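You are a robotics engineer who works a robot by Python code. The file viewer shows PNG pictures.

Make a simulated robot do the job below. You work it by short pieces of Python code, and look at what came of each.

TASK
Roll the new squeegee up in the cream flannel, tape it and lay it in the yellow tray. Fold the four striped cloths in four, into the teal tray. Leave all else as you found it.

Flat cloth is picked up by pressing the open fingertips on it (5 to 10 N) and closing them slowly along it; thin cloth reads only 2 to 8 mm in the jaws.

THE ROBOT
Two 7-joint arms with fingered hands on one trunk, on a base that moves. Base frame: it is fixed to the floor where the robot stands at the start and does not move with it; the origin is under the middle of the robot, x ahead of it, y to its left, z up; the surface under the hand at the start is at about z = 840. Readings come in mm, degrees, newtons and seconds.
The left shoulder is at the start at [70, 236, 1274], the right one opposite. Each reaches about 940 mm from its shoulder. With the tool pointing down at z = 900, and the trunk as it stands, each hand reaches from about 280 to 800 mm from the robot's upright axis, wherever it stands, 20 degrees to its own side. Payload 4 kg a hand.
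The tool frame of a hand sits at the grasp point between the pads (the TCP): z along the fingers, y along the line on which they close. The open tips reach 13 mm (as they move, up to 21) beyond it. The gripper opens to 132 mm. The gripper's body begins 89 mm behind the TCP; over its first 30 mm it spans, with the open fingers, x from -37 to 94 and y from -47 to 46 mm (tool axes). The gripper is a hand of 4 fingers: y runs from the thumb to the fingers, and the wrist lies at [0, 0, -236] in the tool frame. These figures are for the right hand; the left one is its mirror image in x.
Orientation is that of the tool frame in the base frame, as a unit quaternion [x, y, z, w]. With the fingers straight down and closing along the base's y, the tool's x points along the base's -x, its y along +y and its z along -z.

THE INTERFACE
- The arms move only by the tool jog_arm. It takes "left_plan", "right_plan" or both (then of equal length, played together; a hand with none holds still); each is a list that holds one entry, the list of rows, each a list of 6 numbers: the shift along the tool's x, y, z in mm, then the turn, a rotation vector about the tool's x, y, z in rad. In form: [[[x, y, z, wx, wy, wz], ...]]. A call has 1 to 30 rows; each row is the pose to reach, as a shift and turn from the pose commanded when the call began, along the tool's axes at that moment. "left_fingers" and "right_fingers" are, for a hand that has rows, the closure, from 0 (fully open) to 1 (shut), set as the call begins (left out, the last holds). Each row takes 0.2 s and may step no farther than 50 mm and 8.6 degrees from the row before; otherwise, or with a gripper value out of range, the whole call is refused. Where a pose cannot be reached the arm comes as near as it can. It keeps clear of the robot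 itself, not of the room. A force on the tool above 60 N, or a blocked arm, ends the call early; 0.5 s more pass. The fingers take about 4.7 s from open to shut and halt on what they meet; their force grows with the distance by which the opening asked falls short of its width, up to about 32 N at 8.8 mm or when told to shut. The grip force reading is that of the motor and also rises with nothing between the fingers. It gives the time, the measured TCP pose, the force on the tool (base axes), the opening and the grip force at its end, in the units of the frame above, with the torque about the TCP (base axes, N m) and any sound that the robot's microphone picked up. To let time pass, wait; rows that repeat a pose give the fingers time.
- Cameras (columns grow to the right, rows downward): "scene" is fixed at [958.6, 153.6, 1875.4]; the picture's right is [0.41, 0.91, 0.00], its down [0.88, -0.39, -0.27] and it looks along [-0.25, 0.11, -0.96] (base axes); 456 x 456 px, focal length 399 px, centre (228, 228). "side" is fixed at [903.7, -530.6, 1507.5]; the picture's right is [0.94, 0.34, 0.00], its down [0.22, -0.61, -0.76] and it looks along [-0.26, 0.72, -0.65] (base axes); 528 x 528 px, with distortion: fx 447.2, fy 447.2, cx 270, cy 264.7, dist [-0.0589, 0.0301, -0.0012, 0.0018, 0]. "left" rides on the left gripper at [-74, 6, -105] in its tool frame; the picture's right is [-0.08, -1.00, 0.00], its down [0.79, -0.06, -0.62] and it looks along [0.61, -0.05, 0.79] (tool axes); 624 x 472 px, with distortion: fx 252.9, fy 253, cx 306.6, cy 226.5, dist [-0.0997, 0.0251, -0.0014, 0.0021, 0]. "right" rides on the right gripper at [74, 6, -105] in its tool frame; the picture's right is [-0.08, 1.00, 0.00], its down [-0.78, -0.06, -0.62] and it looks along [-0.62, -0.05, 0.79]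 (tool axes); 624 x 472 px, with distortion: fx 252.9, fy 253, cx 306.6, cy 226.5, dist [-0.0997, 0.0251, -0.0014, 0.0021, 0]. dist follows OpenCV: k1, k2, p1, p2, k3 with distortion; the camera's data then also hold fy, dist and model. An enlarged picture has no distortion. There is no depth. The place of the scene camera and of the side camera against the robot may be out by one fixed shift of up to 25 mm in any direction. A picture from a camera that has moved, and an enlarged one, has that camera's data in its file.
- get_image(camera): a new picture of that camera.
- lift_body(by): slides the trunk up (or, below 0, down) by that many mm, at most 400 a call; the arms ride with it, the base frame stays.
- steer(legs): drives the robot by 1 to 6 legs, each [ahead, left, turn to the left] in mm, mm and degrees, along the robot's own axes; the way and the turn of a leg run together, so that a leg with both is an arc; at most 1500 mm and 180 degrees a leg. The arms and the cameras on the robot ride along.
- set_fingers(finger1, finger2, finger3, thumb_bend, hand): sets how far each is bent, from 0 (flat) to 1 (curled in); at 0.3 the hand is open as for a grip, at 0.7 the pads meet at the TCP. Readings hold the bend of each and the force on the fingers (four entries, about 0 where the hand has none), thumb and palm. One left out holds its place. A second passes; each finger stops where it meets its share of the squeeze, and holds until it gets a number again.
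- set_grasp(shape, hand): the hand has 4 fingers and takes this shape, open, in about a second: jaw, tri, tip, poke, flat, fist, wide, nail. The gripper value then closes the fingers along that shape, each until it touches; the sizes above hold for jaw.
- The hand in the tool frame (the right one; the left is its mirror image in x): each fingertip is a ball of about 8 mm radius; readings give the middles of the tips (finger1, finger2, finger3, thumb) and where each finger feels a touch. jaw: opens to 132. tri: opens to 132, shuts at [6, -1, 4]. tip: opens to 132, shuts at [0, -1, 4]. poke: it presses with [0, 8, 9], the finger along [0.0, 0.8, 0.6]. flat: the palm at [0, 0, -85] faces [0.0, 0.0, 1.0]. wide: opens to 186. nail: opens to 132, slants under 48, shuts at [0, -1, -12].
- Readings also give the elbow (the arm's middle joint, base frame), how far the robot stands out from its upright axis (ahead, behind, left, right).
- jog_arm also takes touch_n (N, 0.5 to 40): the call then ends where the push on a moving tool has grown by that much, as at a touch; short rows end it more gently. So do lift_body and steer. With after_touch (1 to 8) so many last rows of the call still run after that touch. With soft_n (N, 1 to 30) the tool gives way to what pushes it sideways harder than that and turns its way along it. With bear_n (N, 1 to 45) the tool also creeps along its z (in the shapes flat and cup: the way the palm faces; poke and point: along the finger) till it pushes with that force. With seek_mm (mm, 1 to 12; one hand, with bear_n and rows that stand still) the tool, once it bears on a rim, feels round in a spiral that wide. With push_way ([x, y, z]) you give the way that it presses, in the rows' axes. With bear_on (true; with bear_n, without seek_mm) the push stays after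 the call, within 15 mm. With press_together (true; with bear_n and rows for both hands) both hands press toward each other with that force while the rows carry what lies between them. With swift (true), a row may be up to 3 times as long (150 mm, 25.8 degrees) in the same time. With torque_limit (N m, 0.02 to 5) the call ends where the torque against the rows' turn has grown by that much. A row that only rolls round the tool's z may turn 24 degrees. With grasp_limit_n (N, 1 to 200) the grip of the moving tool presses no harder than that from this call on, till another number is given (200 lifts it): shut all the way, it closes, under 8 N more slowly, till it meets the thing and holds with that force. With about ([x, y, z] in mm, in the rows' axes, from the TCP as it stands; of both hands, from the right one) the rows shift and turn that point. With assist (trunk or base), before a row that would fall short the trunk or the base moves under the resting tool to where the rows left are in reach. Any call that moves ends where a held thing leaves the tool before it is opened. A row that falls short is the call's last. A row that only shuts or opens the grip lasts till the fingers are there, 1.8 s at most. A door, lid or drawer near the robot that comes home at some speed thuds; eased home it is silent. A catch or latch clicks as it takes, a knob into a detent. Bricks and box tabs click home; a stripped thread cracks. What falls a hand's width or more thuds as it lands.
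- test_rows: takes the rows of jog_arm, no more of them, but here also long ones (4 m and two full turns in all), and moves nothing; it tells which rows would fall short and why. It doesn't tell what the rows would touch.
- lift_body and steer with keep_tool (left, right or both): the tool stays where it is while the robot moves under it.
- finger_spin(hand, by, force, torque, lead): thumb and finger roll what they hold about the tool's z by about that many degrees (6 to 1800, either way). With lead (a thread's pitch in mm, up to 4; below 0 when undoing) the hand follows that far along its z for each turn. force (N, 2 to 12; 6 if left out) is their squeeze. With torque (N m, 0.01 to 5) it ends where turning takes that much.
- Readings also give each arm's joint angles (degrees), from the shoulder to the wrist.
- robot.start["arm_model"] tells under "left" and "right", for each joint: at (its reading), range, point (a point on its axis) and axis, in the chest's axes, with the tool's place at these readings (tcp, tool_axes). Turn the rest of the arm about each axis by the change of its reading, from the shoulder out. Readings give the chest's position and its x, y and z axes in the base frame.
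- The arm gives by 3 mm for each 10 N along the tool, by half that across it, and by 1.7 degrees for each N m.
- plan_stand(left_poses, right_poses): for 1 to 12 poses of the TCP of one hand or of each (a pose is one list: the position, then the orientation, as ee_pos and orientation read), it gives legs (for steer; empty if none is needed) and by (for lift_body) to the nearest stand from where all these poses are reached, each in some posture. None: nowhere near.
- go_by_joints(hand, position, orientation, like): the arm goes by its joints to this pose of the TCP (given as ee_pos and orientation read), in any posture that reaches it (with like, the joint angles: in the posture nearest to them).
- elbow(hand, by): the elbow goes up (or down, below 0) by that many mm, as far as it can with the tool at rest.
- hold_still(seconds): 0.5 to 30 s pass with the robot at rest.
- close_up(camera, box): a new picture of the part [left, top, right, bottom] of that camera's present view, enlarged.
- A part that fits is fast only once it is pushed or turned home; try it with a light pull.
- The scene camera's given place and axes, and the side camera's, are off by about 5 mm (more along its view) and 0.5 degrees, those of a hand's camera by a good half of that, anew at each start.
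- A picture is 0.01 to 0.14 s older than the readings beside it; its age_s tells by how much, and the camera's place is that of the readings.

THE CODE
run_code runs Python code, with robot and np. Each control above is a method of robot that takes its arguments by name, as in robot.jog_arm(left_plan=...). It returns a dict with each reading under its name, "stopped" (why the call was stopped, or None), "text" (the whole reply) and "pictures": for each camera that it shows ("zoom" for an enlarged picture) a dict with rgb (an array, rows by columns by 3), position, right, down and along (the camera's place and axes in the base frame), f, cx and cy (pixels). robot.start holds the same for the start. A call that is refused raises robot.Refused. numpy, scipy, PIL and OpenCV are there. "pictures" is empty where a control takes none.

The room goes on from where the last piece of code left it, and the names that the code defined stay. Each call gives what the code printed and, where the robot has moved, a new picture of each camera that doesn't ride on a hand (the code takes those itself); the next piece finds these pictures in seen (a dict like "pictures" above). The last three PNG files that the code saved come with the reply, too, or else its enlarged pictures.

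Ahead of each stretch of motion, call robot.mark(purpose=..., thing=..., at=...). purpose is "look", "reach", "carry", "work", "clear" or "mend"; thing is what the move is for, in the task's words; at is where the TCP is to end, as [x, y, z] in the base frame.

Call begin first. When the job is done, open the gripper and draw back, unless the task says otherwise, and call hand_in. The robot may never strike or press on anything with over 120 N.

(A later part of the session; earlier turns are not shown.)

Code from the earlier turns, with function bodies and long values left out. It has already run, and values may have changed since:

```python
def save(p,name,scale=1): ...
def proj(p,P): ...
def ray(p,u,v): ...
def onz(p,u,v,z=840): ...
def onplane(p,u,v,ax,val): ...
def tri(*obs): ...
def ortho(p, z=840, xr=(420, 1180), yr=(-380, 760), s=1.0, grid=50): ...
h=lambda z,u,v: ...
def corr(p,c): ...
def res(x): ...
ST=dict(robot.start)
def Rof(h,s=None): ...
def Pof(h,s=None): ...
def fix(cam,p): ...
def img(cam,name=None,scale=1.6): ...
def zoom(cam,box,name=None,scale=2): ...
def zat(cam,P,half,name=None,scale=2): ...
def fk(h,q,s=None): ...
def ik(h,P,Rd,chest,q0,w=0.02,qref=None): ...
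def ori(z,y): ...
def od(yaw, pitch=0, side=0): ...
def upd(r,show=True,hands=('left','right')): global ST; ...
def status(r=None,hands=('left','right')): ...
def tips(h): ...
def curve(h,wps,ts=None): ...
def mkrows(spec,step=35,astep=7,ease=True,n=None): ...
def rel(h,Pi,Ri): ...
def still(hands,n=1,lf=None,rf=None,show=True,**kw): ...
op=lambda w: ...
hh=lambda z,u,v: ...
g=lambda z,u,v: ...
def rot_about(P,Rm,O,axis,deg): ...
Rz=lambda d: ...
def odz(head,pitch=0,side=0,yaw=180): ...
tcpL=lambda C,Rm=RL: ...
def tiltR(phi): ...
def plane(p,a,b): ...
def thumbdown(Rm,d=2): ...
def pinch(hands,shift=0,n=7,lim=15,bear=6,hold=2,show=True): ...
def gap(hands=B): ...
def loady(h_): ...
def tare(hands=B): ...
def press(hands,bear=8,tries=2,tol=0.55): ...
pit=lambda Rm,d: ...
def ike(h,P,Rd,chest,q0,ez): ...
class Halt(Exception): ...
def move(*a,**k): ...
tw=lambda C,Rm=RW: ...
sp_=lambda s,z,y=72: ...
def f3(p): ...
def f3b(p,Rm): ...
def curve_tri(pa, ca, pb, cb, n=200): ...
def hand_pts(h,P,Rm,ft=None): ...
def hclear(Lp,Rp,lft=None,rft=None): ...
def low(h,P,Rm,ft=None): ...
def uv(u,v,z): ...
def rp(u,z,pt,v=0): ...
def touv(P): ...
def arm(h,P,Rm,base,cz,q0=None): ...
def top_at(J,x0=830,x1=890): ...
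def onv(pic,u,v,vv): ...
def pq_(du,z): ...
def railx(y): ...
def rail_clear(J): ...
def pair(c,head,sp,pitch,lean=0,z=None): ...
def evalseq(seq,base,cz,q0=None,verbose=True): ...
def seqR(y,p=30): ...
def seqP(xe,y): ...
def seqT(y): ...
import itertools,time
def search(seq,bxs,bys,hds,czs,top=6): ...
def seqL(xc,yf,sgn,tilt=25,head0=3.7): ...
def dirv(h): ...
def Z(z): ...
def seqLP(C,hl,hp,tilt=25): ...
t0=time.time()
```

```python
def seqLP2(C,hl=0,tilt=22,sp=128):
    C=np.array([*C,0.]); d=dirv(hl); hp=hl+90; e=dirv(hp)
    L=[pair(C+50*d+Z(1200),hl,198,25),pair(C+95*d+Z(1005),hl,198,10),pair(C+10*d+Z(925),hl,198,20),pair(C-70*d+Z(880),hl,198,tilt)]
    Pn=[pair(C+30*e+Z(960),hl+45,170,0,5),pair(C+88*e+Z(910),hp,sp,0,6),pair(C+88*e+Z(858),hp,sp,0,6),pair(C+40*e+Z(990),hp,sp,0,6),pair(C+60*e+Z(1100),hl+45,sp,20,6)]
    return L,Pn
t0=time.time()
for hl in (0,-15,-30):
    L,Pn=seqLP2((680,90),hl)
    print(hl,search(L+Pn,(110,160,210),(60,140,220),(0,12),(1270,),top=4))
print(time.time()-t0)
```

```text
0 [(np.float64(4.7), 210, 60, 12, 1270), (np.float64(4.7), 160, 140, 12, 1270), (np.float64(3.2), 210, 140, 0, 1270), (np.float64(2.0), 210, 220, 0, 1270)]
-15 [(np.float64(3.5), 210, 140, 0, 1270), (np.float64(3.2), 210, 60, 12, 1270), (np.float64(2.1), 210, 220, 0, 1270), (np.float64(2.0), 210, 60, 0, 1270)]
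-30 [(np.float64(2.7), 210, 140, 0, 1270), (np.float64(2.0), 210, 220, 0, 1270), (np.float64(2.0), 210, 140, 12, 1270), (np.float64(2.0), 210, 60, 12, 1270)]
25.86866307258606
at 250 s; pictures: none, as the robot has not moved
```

```python
L,Pn=seqLP2((680,90),0)
print(evalseq(L+Pn,(170,130,12),1270))
print(evalseq(L+Pn,(150,170,14),1270))
print(evalseq(seqR(510,35),(150,330,14),1440))
print(evalseq(seqR(510,35),(170,200,22),1440))
```

```text
0  l [137, 4, -111, 95, -63, 21, -9] e0/0 rail 130 el [429, 421, 1518] r [147, 45, -120, 121, -78, 14, -8] e0/0 rail 142 el [488, -272, 1484] arms 191
1  l [115, -7, -124, 74, -57, 25, -18] e0/0 rail 118 el [512, 373, 1400] r [122, 40, -129, 106, -64, 9, -16] e0/0 rail 108 el [571, -234, 1404] arms 185
2  l [112, -2, -124, 102, -52, -5, 0] e0/0 rail 236 el [516, 409, 1384] r [115, 44, -133, 128, -60, -20, 0] e0/0 rail 227 el [577, -251, 1366] arms 198
3  l [108, -4, -127, 115, -53, -19, 13] e0/0 rail 245 el [524, 397, 1361] r [107, 38, -136, 139, -61, -37, 15] e0/0 rail 214 el [600, -220, 1335] arms 182
4  l [109, 6, -112, 105, -62, 11, 42] e0/0 rail 223 el [512, 449, 1376] r [118, 29, -133, 98, -55, 24, -56] e0/0 rail 117 el [599, -168, 1398] arms 202
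5  l [101, 3, -111, 103, -67, 0, 87] e0/0 rail 244 el [527, 434, 1327] r [111, 4, -140, 81, -45, 34, -90] e0/0 rail 142 el [612, -21, 1375] arms 134
6  l [96, 1, -116, 99, -63, -4, 85] e0/0 rail 251 el [532, 426, 1294] r [105, 3, -141, 77, -43, 31, -90] e0/0 rail 164 el [620, -11, 1338] arms 133
7  l [108, -3, -103, 100, -73, 10, 91] e0/0 rail 231 el [521, 398, 1372] r [122, 11, -140, 89, -48, 38, -92] e0/0 rail 98 el [593, -70, 1435] arms 135
8  l [126, 1, -103, 108, -78, 13, 47] e0/0 rail 232 el [472, 410, 1469] r [136, 39, -130, 116, -47, 19, -46] e0/0 rail 122 el [533, -238, 1463] arms 166
5.1
0  l [136, -6, -112, 84, -62, 24, -10] e0/0 rail 130 el [412, 412, 1511] r [148, 53, -123, 120, -82, 12, -16] e0/0 rail 142 el [467, -261, 1459] arms 188
1  l [113, -19, -128, 59, -55, 32, -19] e0/0 rail 126 el [484, 355, 1382] r [123, 47, -131, 104, -66, 9, -24] e0/0 rail 107 el [547, -220, 1392] arms 182
2  l [112, -11, -125, 92, -49, 0, 0] e0/0 rail 250 el [489, 401, 1381] r [117, 55, -135, 127, -60, -20, -11] e0/0 rail 240 el [536, -255, 1351] arms 198
3  l [109, -13, -126, 106, -51, -13, 12] e0/0 rail 274 el [494, 394, 1365] r [110, 54, -139, 139, -58, -37, -1] e0/0 rail 270 el [548, -249, 1323] arms 197
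4  l [109, -4, -112, 94, -61, 14, 40] e0/0 rail 228 el [491, 444, 1372] r [118, 36, -135, 97, -58, 24, -63] e0/0 rail 116 el [580, -156, 1389] arms 202
5  l [100, -7, -111, 92, -67, 4, 84] e0/0 rail 256 el [504, 431, 1321] r [111, 12, -139, 82, -49, 32, -96] e0/0 rail 141 el [606, -14, 1371] arms 136
6  l [95, -8, -115, 88, -64, 0, 83] e0/0 rail 273 el [507, 423, 1288] r [105, 11, -141, 79, -46, 29, -96] e0/0 rail 166 el [614, -5, 1336] arms 136
7  l [107, -12, -103, 87, -74, 12, 86] e0/0 rail 234 el [494, 394, 1364] r [122, 19, -140, 90, -53, 36, -99] e0/0 rail 95 el [584, -62, 1428] arms 134
8  l [126, -8, -103, 97, -77, 15, 44] e0/0 rail 232 el [449, 406, 1464] r [137, 48, -131, 115, -53, 20, -54] e0/0 rail 122 el [512, -230, 1441] arms 166
2.3
0  l [142, 21, -123, 87, -59, 20, -32] e0/0 rail 182 el [346, 727, 1693] r [143, 10, -120, 87, -71, 19, -7] e0/0 rail 182 el [493, 137, 1710] arms 181
1  l [135, 19, -125, 83, -54, 16, -32] e0/0 rail 116 el [381, 722, 1667] r [137, 10, -123, 85, -66, 13, -8] e0/0 rail 115 el [522, 146, 1683] arms 184
2  l [151, 34, -120, 112, -63, 17, -22] e0/0 rail 253 el [272, 781, 1699] r [150, 13, -111, 106, -75, 20, 9] e0/0 rail 253 el [462, 116, 1733] arms 193
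8.9
0  l [140, 23, -129, 79, -51, 27, -45] e0/0 rail 182 el [313, 632, 1682] r [142, -1, -122, 75, -74, 23, -2] e0/0 rail 182 el [518, 125, 1703] arms 172
1  l [133, 20, -130, 74, -47, 23, -45] e0/0 rail 116 el [350, 629, 1654] r [135, -1, -125, 74, -69, 18, -2] e0/0 rail 115 el [546, 133, 1676] arms 175
2  l [151, 38, -128, 104, -56, 21, -40] e0/0 rail 253 el [217, 684, 1684] r [147, -1, -112, 92, -79, 23, 13] e0/0 rail 253 el [490, 112, 1727] arms 187
5.5
at 250 s; pictures: none, as the robot has not moved
```

```python
L,Pn=seqLP2((685,110),0)
for b in ((175,175,18),(185,175,14),(185,200,14),(175,150,18),(190,150,16)):
    print(b,'pink',evalseq(seqR(510,35),b,1440,verbose=False),'purple',evalseq(seqR(218,35),b,1440,verbose=False),'lay',evalseq(L,b,1270,verbose=False),'pinch',evalseq(Pn,b,1270,verbose=False),evalseq(Pn,b,1200,verbose=False))
def goto(b,**kw):
    x,y,h=ST['robot x, y, heading']; th=b[2]-h
    D=(Rz(-h-th/2)@np.array([b[0]-x,b[1]-y,0.]))[:2]/np.sinc(np.radians(th)/2/np.pi)
    r=robot.steer(legs=[[float(D[0]),float(D[1]),float(th)]],**kw); upd(r); print('base',ST['robot x, y, heading'],ST['chest position']); return r
```

```text
(175, 175, 18) pink 8.1 purple 3.1 lay -3.5 pinch 4.9 4.5
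(185, 175, 14) pink 6.3 purple 5.7 lay 0.6 pinch 4.3 3.7
(185, 200, 14) pink 8.6 purple 4.7 lay -2.0 pinch 3.5 3.1
(175, 150, 18) pink 5.9 purple 4.2 lay 0.4 pinch 5.1 5.1
(190, 150, 16) pink 4.0 purple 5.0 lay -3.7 pinch 5.2 4.6
at 250 s; pictures: none, as the robot has not moved
```

```python
L,Pn=seqLP2((698,110),0)
b=(168,170,15)
print('pink',evalseq(seqR(510,35),b,1440,verbose=False),'purple',evalseq(seqR(218,35),b,1440,verbose=False),'lay',evalseq(L,b,1270,verbose=False),'pinch',evalseq(Pn,b,1270,verbose=False))
robot.mark(purpose='reach',thing='pink striped cloth',at=[800,510,1450])
goto(b)
upd(robot.lift_body(by=340))
upd(robot.set_grasp(shape='tip',hand='left'))
p1=img('left','a1.png'); p2=img('right','a2.png')
```

```text
pink 5.4 purple 6.0 lay 2.7 pinch 2.3
t 252.1 stopped: None | []
  L [534.7, 570.5, 946.2] z [0.28, 0.19, -0.94] y [-0.78, -0.53, -0.34] F [-0.3, -0.1, 0.3] w 91.4 g 0.1 ff [0.1, 0.2, 0.0, 0.0, 0.0, 0.0] q [146, 53, -126, 135, -77, 10, 3] el [241.9, 705.0, 1279.8]
  R [580.2, 124.9, 955.7] z [0.25, 0.08, -0.96] y [-0.92, -0.29, -0.26] F [-0.2, 0.3, 0.3] w 45.0 g 0.1 ff [0.0, 0.1, 0.1, 0.0, 0.0, 0.0] q [128, 41, -92, 144, -84, 20, 12] el [573.1, -176.9, 1272.0]
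base [171.1, 169.4, 15.4] [173.8, 169.9, 1100.7]
t 256.8 stopped: None | []
  L [535.3, 570.6, 1285.8] z [0.28, 0.19, -0.94] y [-0.78, -0.53, -0.34] F [-0.4, -0.4, 0.3] w 91.4 g 0.0 ff [0.0, 0.0, 0.0, 0.0, 0.0, 0.1] q [146, 53, -126, 135, -77, 10, 3] el [242.2, 705.2, 1620.0]
  R [581.0, 125.1, 1294.5] z [0.25, 0.08, -0.96] y [-0.92, -0.29, -0.26] F [-0.2, 0.2, 0.2] w 45.0 g 0.0 ff [0.1, 0.1, 0.1, 0.1, 0.0, 0.0] q [128, 41, -92, 144, -84, 20, 12] el [573.2, -177.0, 1611.1]
t 257.7 stopped: None | []
  L [535.3, 570.5, 1286.2] z [0.28, 0.19, -0.94] y [-0.78, -0.53, -0.34] F [-0.4, -0.3, 0.2] w 131.7 g 0.2 ff [0.0, 0.0, 0.1, 0.0, 0.0, 0.0] q [146, 53, -126, 135, -77, 10, 3] el [241.2, 705.0, 1620.1]
  R [581.0, 125.1, 1295.0] z [0.25, 0.08, -0.96] y [-0.92, -0.29, -0.26] F [-0.2, 0.2, 0.2] w 45.0 g 0.0 ff [0.0, 0.0, 0.1, 0.0, 0.1, 0.1] q [128, 41, -92, 144, -84, 20, 12] el [573.1, -178.0, 1611.9]
at 258 s; pictures: scene, side, a1.png, a2.png
```

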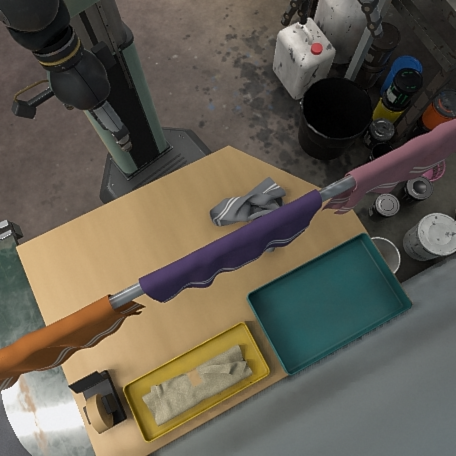

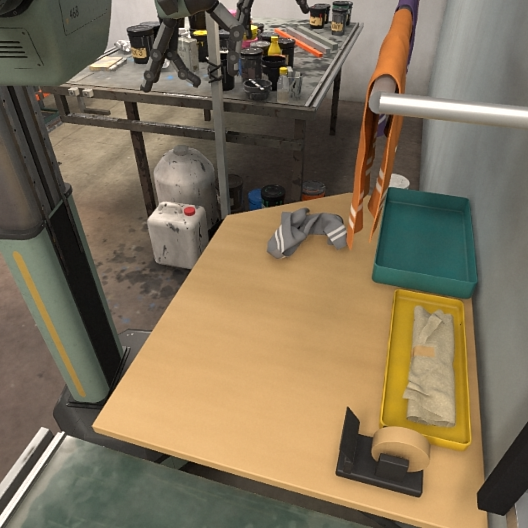

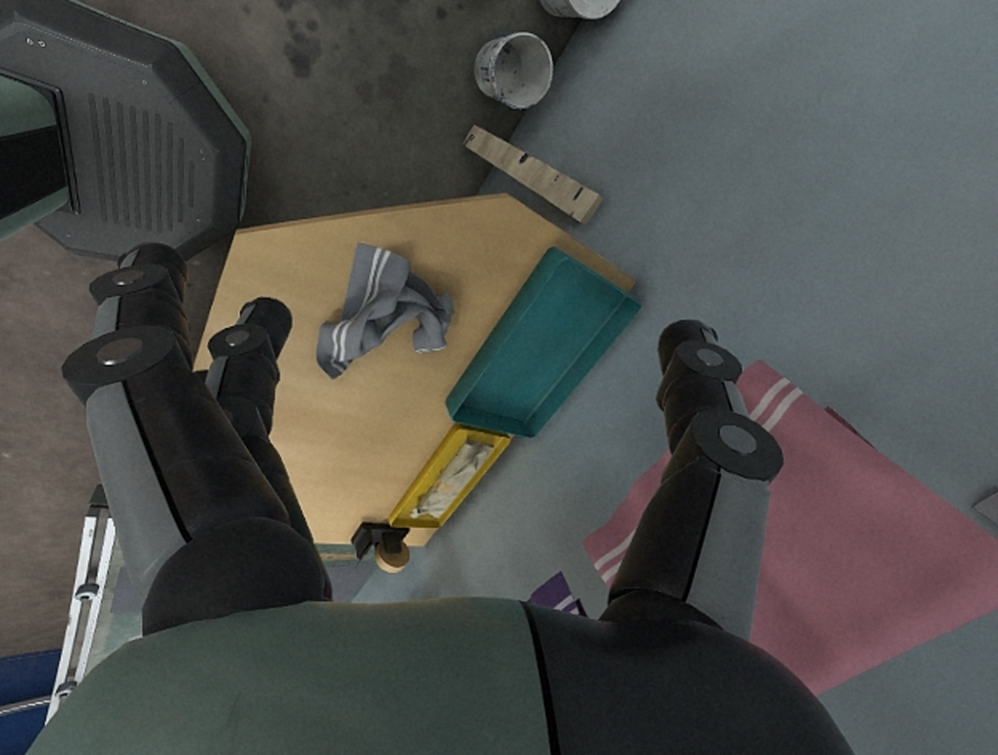

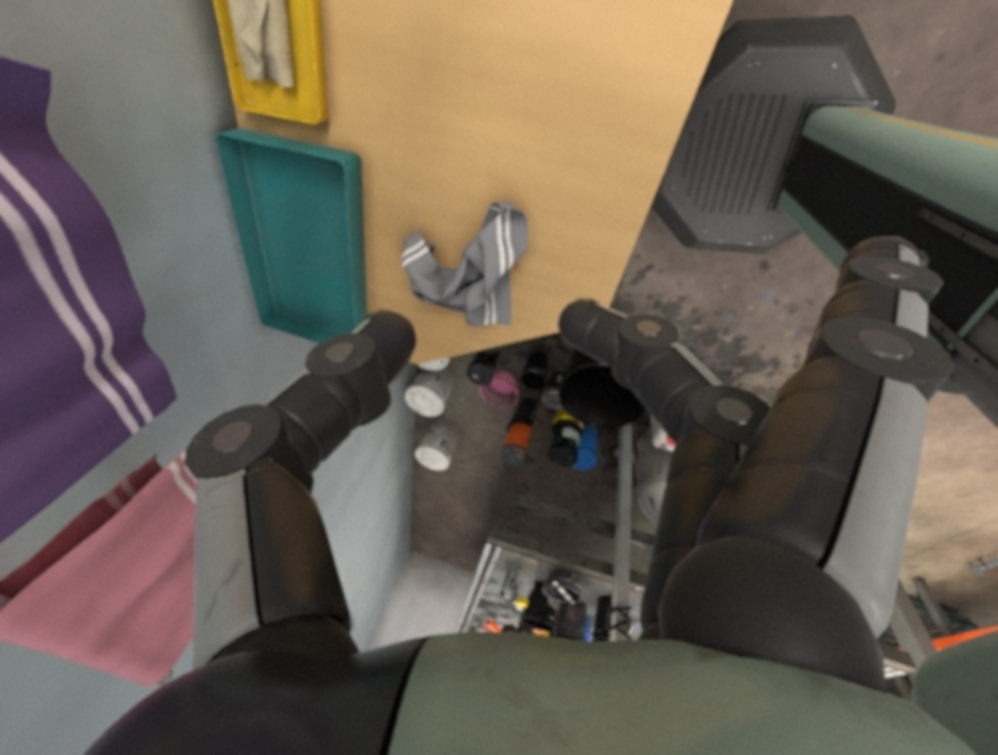

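```python
z1=zoom('left',[350,200,624,472],'a1.png')
z2=zoom('right',[0,220,220,440],'a2.png')
z3=zoom('scene',[300,100,456,256],'a3.png')
```

```text
at 258 s; pictures: a1.png, a2.png, a3.png
```

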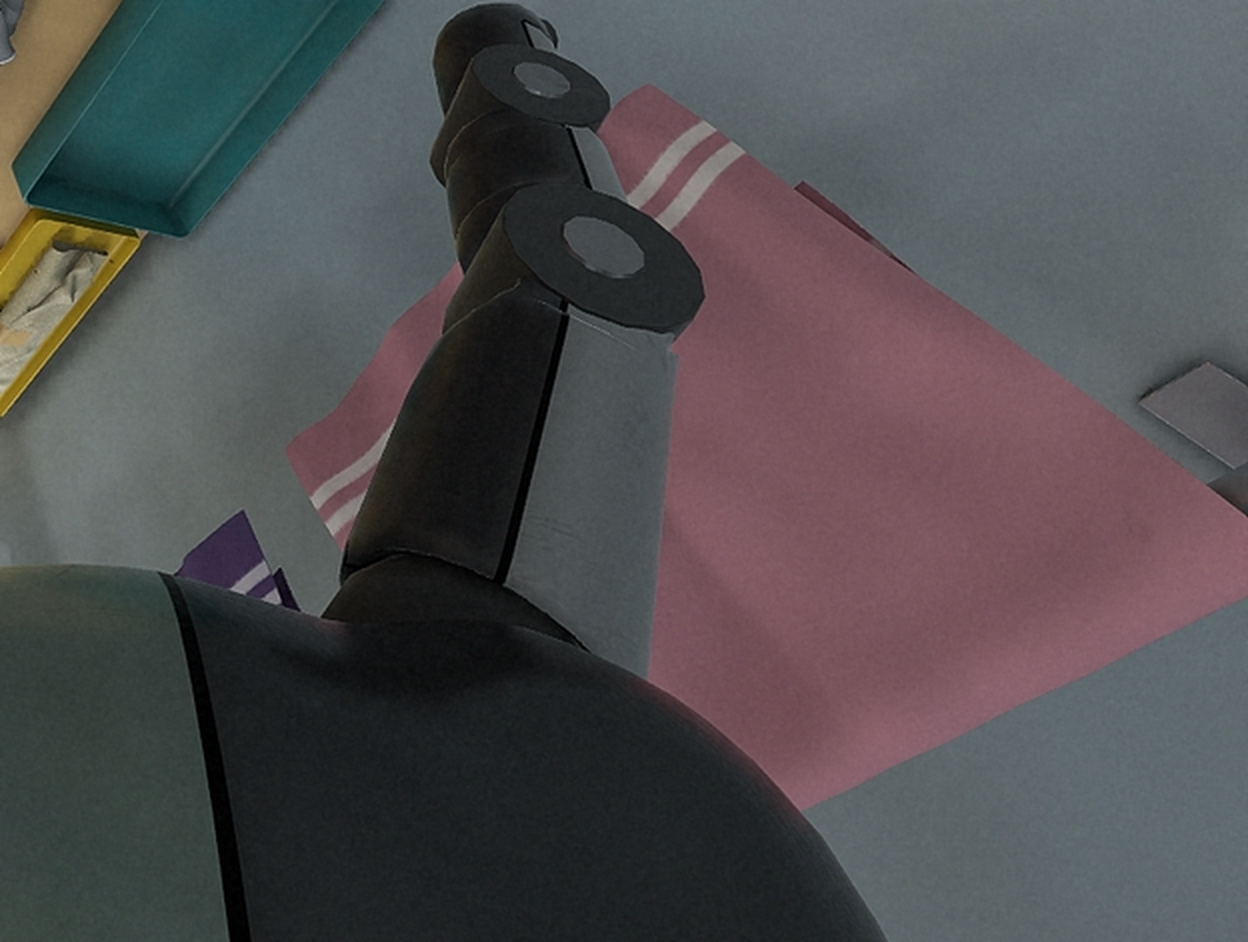

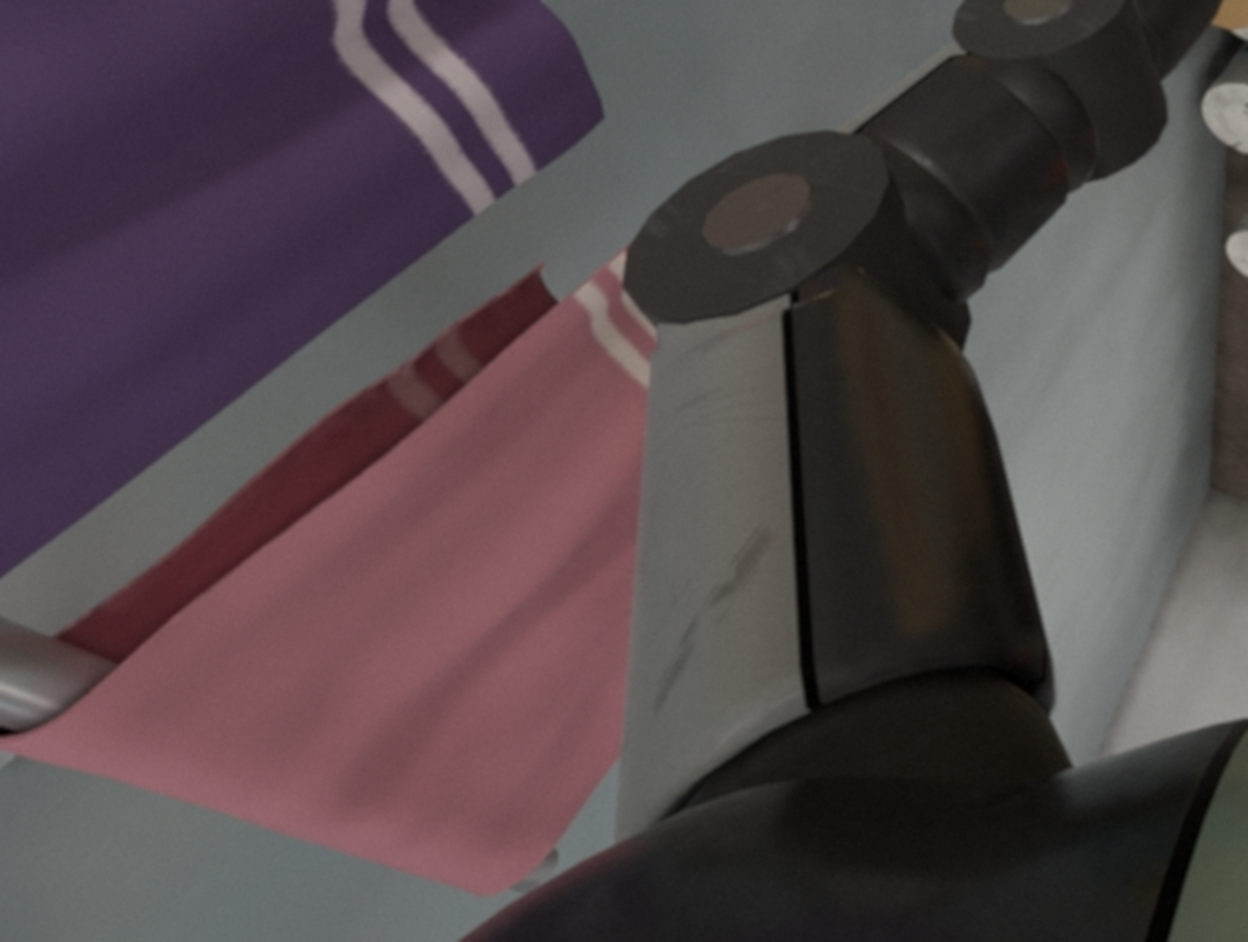

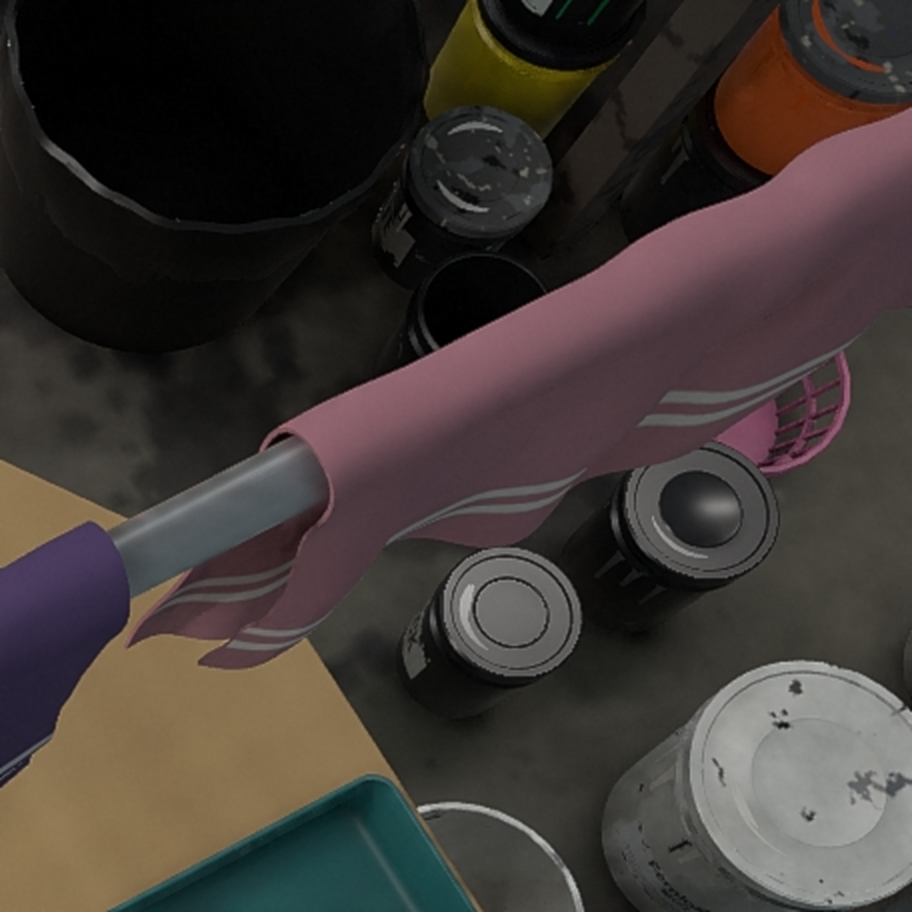

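```python
print('front R',tri(hh(z1,286,450),hh(z3,127,645)))
print('back R',tri(hh(z2,542,266),hh(z3,198,663)))
print('top R',tri(hh(z2,0,745),hh(z3,290,430)))
def onrail(pic,u,v,off=0):
    o,d=ray(*hh(pic,u,v)); # plane x = railx(y)+off
    t=(858+off-(o[1]-55)*0.0655-o[0])/(d[0]+0.0655*d[1]); return o+t*d
print('top L',onrail(z2,487,895,-5),'front L',onrail(z1,648,85,-15),onrail(z1,648,85,-25),'back L',onrail(z1,803,181,15),onrail(z1,803,181,25))
print('top edge',[onrail(z1,u,v) for u,v in ((820,803),(1000,712),(1240,600))],'left edge',[onrail(z1,u,v,-13) for u,v in ((1000,330),(1240,510))])
print('rail',[onrail(z2,u,v) for u,v in ((0,618),(0,735))], 'scene rail',[onz(*hh(z3,u,v),1403) for u,v in ((110,530),(130,595),(280,440),(325,510))])
print('purple front L',tri(hh(z1,244,511),hh(z2,604,117)))
print('purple back L',onrail(z1,281,567,15))
```

```text
front R (array([ 824.5,  394.5, 1237.8]), [0.5, 0.5])
back R (array([ 845.7,  397.8, 1266.9]), [2.8, 2.8])
top R (array([ 833.9,  386.6, 1410.3]), [3.4, 3.4])
top L [ 816.5  612.7 1406.5] front L [ 805.4  629.8 1232. ] [ 795.4  629.1 1236.5] back L [ 835.   635.5 1282.7] [ 844.9  636.3 1279.9]
top edge [array([ 829.1,  495.7, 1415.2]), array([ 825.4,  552.9, 1414.3]), array([ 821.4,  613.4, 1414.6])] left edge [array([ 807.3,  631. , 1349.9]), array([ 807.4,  629.2, 1401. ])]
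rail [array([ 838.4,  354.7, 1390.8]), array([ 836.6,  382.4, 1407.3])] scene rail [array([ 833.8,  344.9, 1403. ]), array([ 849. ,  341.8, 1403. ]), array([ 830.3,  389.3, 1403. ]), array([ 849.1,  390.3, 1403. ])]
purple front L (array([ 837.2,  344.2, 1237.4]), [4.0, 4.0])
purple back L [ 854.3  339.8 1268. ]
at 258 s; pictures: none, as the robot has not moved
```

```python
def railc(y): return np.array([railx(y)+2,y,1402.])
def rpose(y,p,back): Rm=odz(3.7,p); return (railc(y)-back*Rm[:,2],Rm)
for pl,pr in ((78,70),(70,65)):
    sq=[(rpose(609,pl,60),rpose(407,pr,60)),(rpose(609,pl,4),rpose(407,pr,4)),(rpose(609,pl,60),rpose(407,pr,60)),pair([690,500,1440],3.7,202,45)]
    print(evalseq(sq,ST['robot x, y, heading'],1440))
move(L=[rpose(609,78,60),rpose(609,78,4)],R=[rpose(407,70,60),rpose(407,70,4)],step=40,test=True)
```

```text
0  l [128, 68, -127, 121, -15, -33, -67] e0/0 rail 170 el [220, 751, 1523] r [139, -17, -121, 91, -76, -16, 27] e0/0 rail 170 el [479, 144, 1677] arms 205
1  l [123, 59, -126, 111, -10, -31, -67] e0/0 rail 114 el [270, 737, 1534] r [134, -17, -127, 84, -70, -18, 21] e0/0 rail 113 el [502, 148, 1654] arms 204
2  l [128, 68, -126, 121, -15, -33, -67] e0/0 rail 170 el [220, 751, 1522] r [140, -17, -121, 91, -76, -15, 27] e0/0 rail 170 el [478, 145, 1677] arms 205
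3  l [149, 58, -123, 114, -61, 4, -44] e0/0 rail 244 el [216, 717, 1611] r [143, -10, -107, 88, -80, 11, 15] e0/0 rail 244 el [476, 104, 1705] arms 202
4.2
0  l [133, 63, -125, 118, -31, -26, -57] e0/0 rail 170 el [232, 741, 1552] r [140, -15, -120, 89, -74, -11, 22] e0/0 rail 169 el [483, 132, 1682] arms 204
1  l [127, 56, -125, 108, -24, -25, -58] e0/0 rail 114 el [278, 727, 1557] r [134, -15, -126, 82, -69, -13, 17] e0/0 rail 113 el [506, 138, 1658] arms 203
2  l [133, 63, -124, 118, -31, -26, -57] e0/0 rail 170 el [232, 741, 1551] r [140, -15, -120, 89, -74, -11, 22] e0/0 rail 169 el [483, 132, 1683] arms 204
3  l [148, 58, -122, 114, -62, 4, -44] e0/0 rail 244 el [217, 718, 1609] r [144, -10, -108, 88, -79, 11, 15] e0/0 rail 244 el [474, 104, 1706] arms 202
4.9
rows 14 every row is in reach
left fingertips at the last pose, as now bent (base frame): [[789.0, 629.0, 1309.0], [809.0, 607.0, 1330.0], [792.0, 583.0, 1308.0], [838.0, 610.0, 1474.0]]
right fingertips at the last pose, as now bent (base frame): [[788.0, 379.0, 1311.0], [827.0, 405.0, 1373.0], [785.0, 425.0, 1312.0], [848.0, 406.0, 1433.0]]
at 258 s; pictures: scene, side
```

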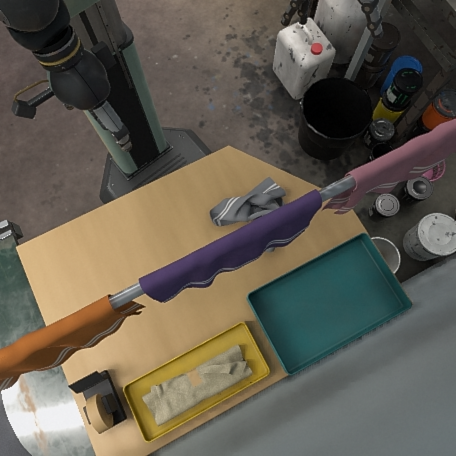

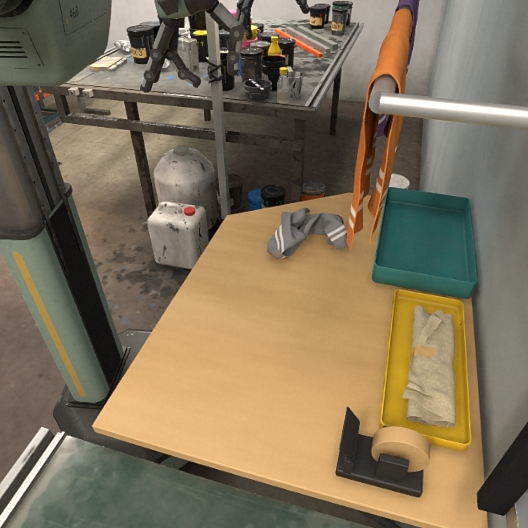

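```python
robot.mark(purpose='reach',thing='pink striped cloth',at=list(rpose(508,74,4)[0]))
move(L=[rpose(609,76,55)],R=[rpose(407,70,55)],n=15,lf=op(44),rf=op(44))
p1=img('left','a1.png'); p2=img('right','a2.png'); p3=zoom('scene',[280,80,456,256],'a3.png')
```

```text
t 261.9 stopped: None | ["left joints allow a turn about the tool's z of: [110.0, -240.0]", "right joints allow a turn about the tool's z of: [140.0, 0.0]"]
  L [771.0, 605.2, 1414.9] z [0.97, 0.06, -0.24] y [-0.24, -0.02, -0.97] F [-2.0, 0.6, 0.1] w 44.3 g 0.1 ff [0.0, 0.1, 0.0, 0.0, 0.0, 0.0] q [127, 67, -122, 121, -20, -32, -65] el [224.9, 748.9, 1524.0]
  R [786.1, 401.4, 1421.2] z [0.94, 0.06, -0.34] y [-0.34, -0.02, -0.94] F [0.1, 0.1, 0.3] w 43.5 g 0.1 ff [0.0, 0.1, 0.0, 0.0, 0.0, 0.1] q [137, -15, -118, 92, -80, -19, 26] el [496.8, 134.9, 1671.9]
at 262 s; pictures: scene, side, a1.png, a2.png, a3.png
```

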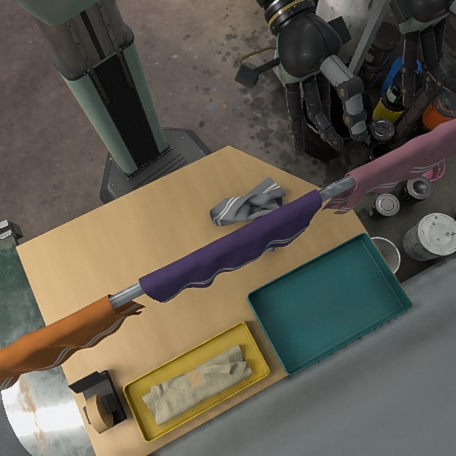

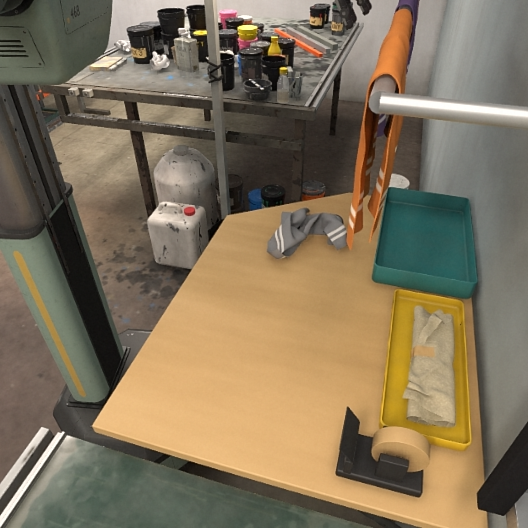

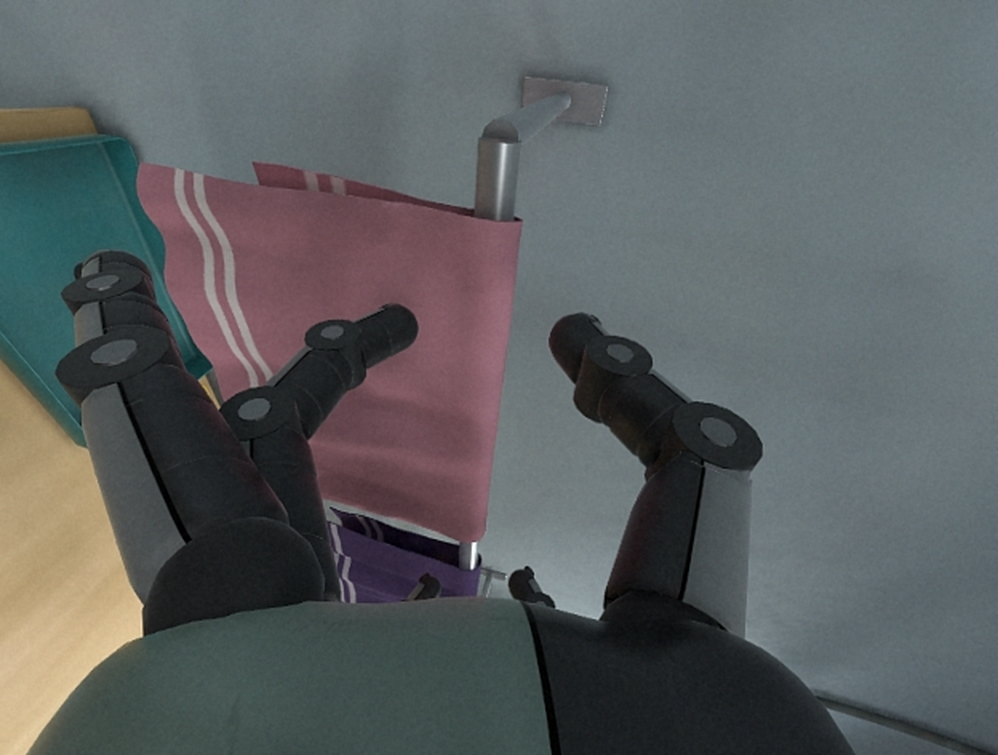

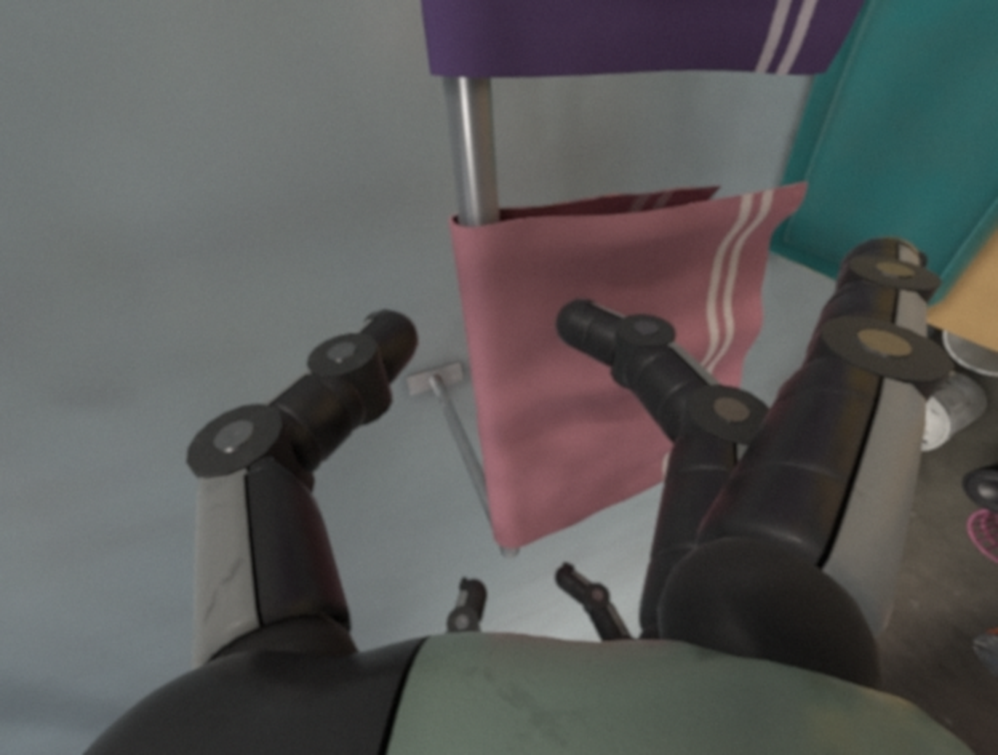

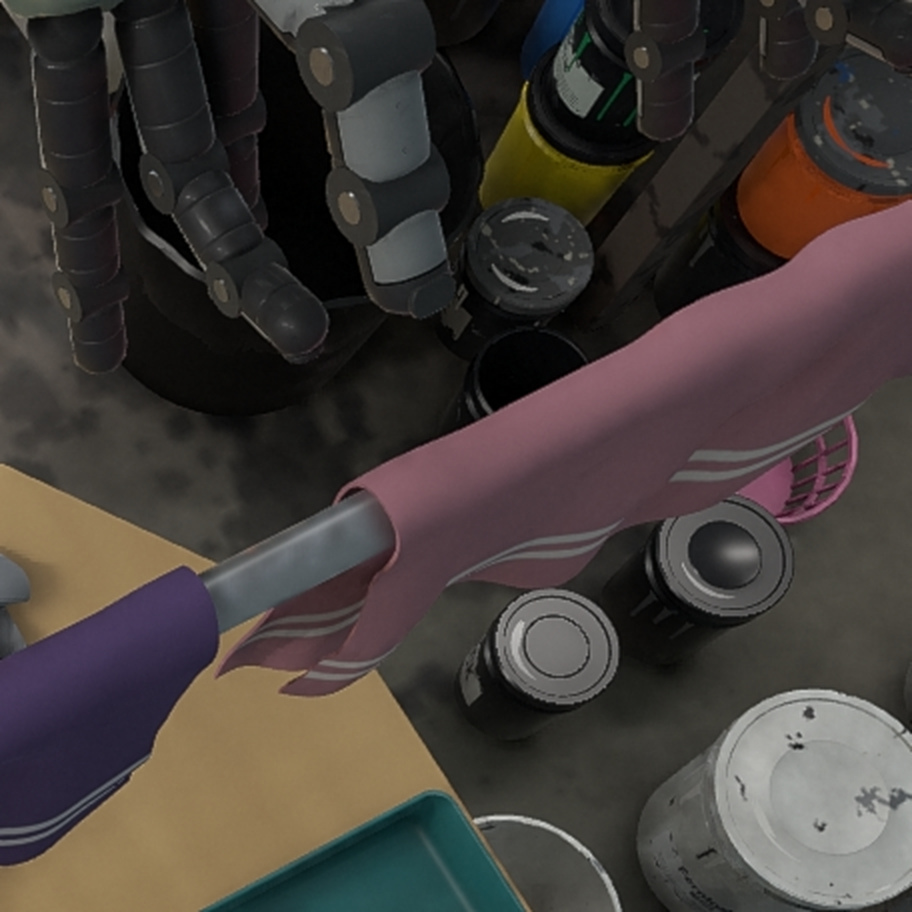

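```python
def plane(o1,o2):
    a,d1=ray(*o1); _,d2=ray(*o2); n=np.cross(d1,d2); return a,n/np.linalg.norm(n)
PS=plane(hh(p3,209,603),hh(p3,376,522))
PRr=plane(g(p2,468,77),g(p2,479.5,219)); PL=plane(g(p1,495.5,216),g(p1,499,141))
def isect(A,Bp,y):
    M=np.array([A[1][[0,2]],Bp[1][[0,2]]]); b=np.array([A[1]@A[0]-A[1][1]*y,Bp[1]@Bp[0]-Bp[1][1]*y]); x,z=np.linalg.solve(M,b); return np.array([x,y,z])
print(isect(PS,PRr,370),isect(PS,PRr,407),isect(PS,PL,609),isect(PS,PL,640))
print('rail end',tri(g(p1,499,139),g(p2,511,553)))
print('front L',tri(g(p1,141,164),hh(z1,648,85)),'back L',tri(g(p1,252,162),hh(z1,803,181)))
print('front R',tri(g(p2,807,183),hh(p3,216,677)),'back R',tri(g(p2,719,187),hh(p3,279,691)))
print('ends',onrail(*( (p2,)+tuple(np.array([470,227])*2/1.6) ),-12) if 0 else '')
def onrail2(obs,off=0):
    o,d=ray(*obs); t=(858+off-(o[1]-55)*0.0655-o[0])/(d[0]+0.0655*d[1]); return o+t*d
print(onrail2(g(p2,472,227),-10),onrail2(g(p2,453,218),2),onrail2(g(p1,503,222),-10),onrail2(g(p1,522,220),2))
print('dia',np.linalg.norm(onrail2(g(p2,460,220),2)-onrail2(g(p2,499,218),2)),np.linalg.norm(onrail2(g(p1,475,215),2)-onrail2(g(p1,516,218),2)))
for h,pic,a,b in (('left',p1,(392,326),(575,340)),('right',p2,(582,322),(392,337))):
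    print(h,proj(pic,tips(h)[1]),proj(pic,tips(h)[3]),np.array(a)/1.6,np.array(b)/1.6)
```

```text
[ 840.3  370.  1402.5] [ 838.8  407.  1402.5] [ 830.5  609.  1402.4] [ 829.   640.  1401.2]
rail end (array([ 822.2,  657.2, 1401.6]), [0.2, 0.2])
front L (array([ 820.7,  632. , 1224.7]), [1.3, 1.3]) back L (array([ 830.8,  636.2, 1283.3]), [1.1, 1.1])
front R (array([ 824.8,  391.9, 1235.3]), [3.4, 3.4]) back R (array([ 844.8,  394.7, 1272.8]), [2.9, 2.9])
ends 
[ 826.7  380.9 1409.8] [ 838.6  381.1 1413.4] [ 810.3  630.5 1408.6] [ 822.4  629.1 1413.9]
dia 16.176725168123866 16.82481266751771
left [248.4 199.9] [365.2 208.7] [245.  203.8] [359.4 212.5]
right [361.7 204.8] [243.6 213.8] [363.8 201.2] [245.  210.6]
at 262 s; pictures: none, as the robot has not moved
```

```python
zl=zat('left',tips('left')[[1,3]].mean(0),50,'a1.png')
zr=zat('right',tips('left')[[1,3]].mean(0),60,'a2.png')
zs=zat('scene',tips('right')[[1,3]].mean(0),50,'a3.png')
for nm,pic,h in (('left cam',zl,'left'),('right cam',zr,'left'),('scene',zs,'right')):
    print(nm,proj(pic,tips(h)[1])*2,proj(pic,tips(h)[3])*2)
print(ST['left_fingertips'],ST['right_fingertips'])
```

```text
left cam [342.9 458. ] [910.9 501. ]
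right cam [869.7 405.1] [374.8 513.5]
scene [335.5 515.3] [603.3 399.9]
[[-22.3, 103.3, -12.3], [0.1, 30.3, 5.8], [23.4, 102.8, -12.6], [-0.6, -31.6, 2.9]] [[23.1, 103.6, -11.4], [0.4, 30.4, 4.8], [-23.2, 102.1, -12.8], [0.0, -31.1, 4.5]]
at 262 s; pictures: a1.png, a2.png, a3.png
```

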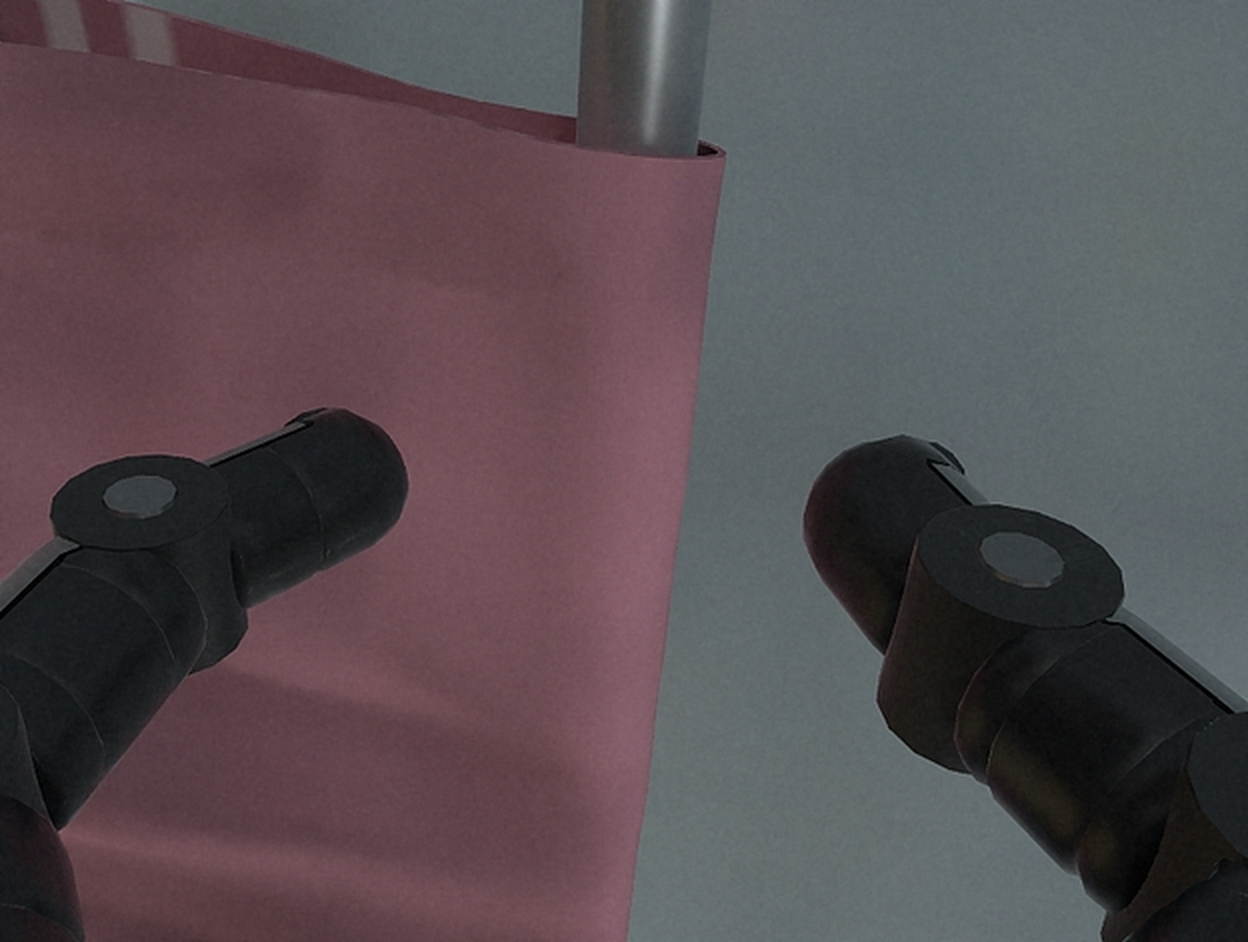

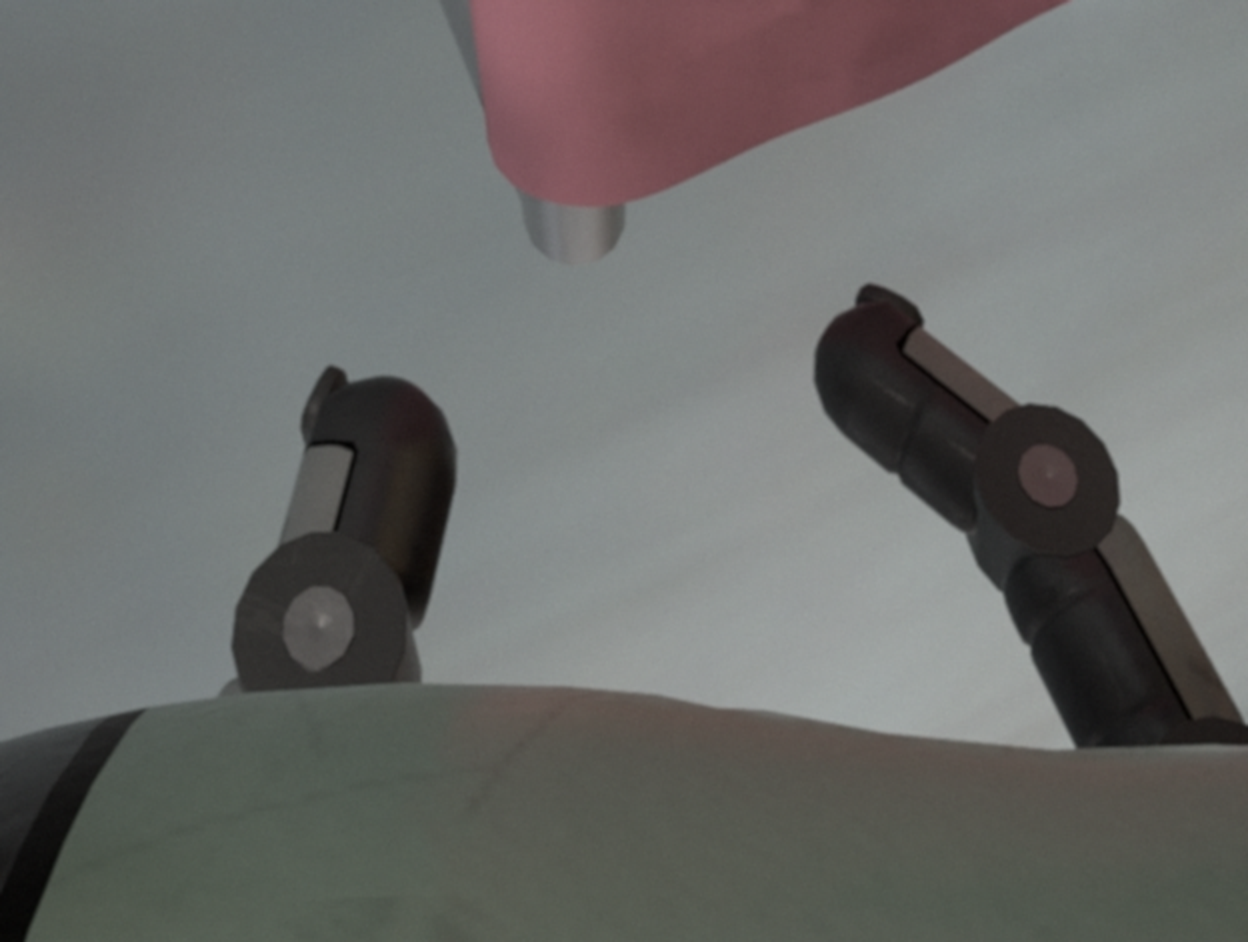

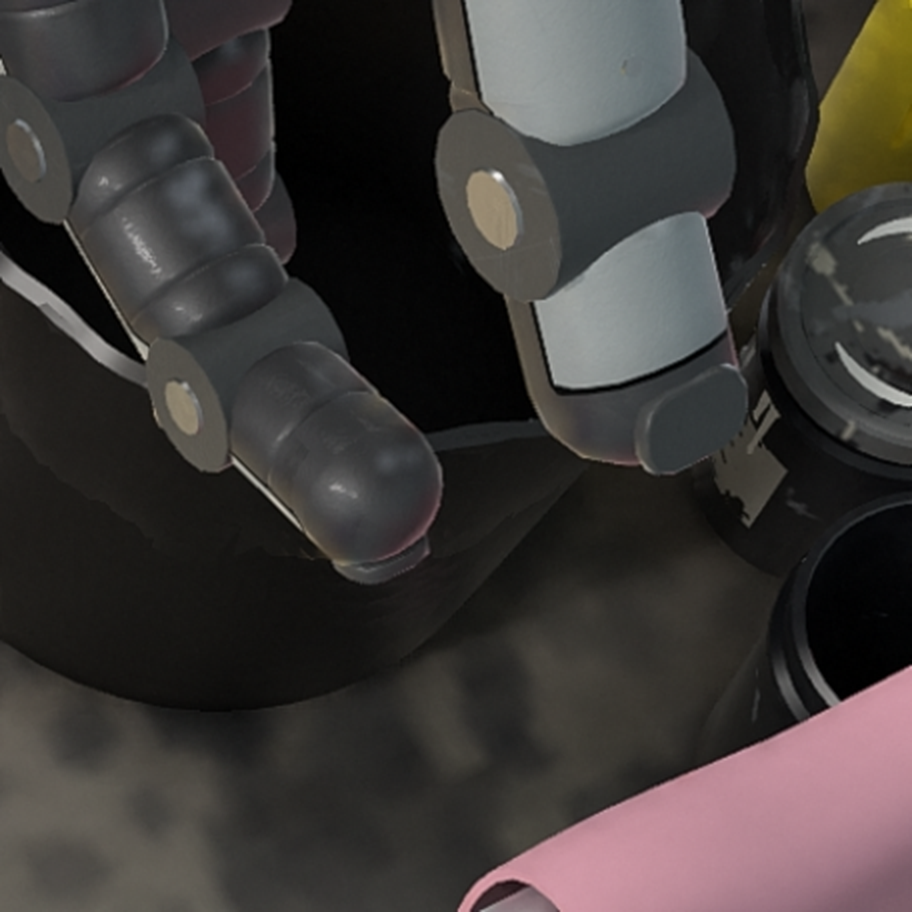

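```python
HR=dirv(3.7)
def thumb_at(c,th,Rc,p,opn=30):
    Rm=odz(3.7,p); b=np.array(c,float)+Rc*(-np.sin(np.radians(th))*HR+Z(np.cos(np.radians(th))))
    return (b-Rm@np.array([0,-(opn/2+9.4),3.5]),Rm)
cL=np.array([821.5,609,1402.3]); cR=np.array([839.5,403,1402.5])
robot.mark(purpose='reach',thing='pink striped cloth',at=list(rpose(508,74,4)[0]))
move(L=[thumb_at(cL,45,28,76),thumb_at(cL,37,16.5,76)],R=[thumb_at(cR,20,28,70),thumb_at(cR,0,16.5,70)],step=7,lf=op(30),rf=op(30))
print(ST['left_finger forces'],ST['right_finger forces'],ST['left_touch'],ST['right_touch'])
p1=zat('left',cL+[0,0,-40],110,'a1.png'); p2=zat('right',cR+[0,0,-40],110,'a2.png')
```

```text
t 264.2 stopped: None | ["left joints allow a turn about the tool's z of: [110.0, -250.0]", "right joints allow a turn about the tool's z of: [150.0, -20.0]"]
  L [801.6, 607.7, 1392.9] z [0.97, 0.06, -0.24] y [-0.24, -0.02, -0.97] F [-2.3, 0.3, 0.5] w 29.8 g 0.2 ff [0.0, 0.1, 0.1, 0.0, 0.0, 0.1] q [120, 63, -120, 115, -16, -32, -68] el [253.9, 745.0, 1518.2]
  R [828.0, 402.9, 1398.1] z [0.94, 0.06, -0.34] y [-0.34, -0.03, -0.94] F [-0.3, 0.1, 2.8] w 30.6 g 0.0 ff [0.0, 0.0, 0.1, 0.1, 0.0, 0.0] q [132, -14, -123, 87, -74, -22, 22] el [517.0, 137.2, 1651.1]
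[0.0, 0.1, 0.1, 0.0, 0.0, 0.1] [0.0, 0.0, 0.1, 0.1, 0.0, 0.0] [[-22.4, 31.0, 5.2], [-0.3, 30.3, 5.2], [22.9, 29.3, 5.2], [-0.3, -38.3, -3.4]] [None, None, None, [0.0, -39.4, 7.1]]
at 265 s; pictures: scene, side, a1.png, a2.png
```

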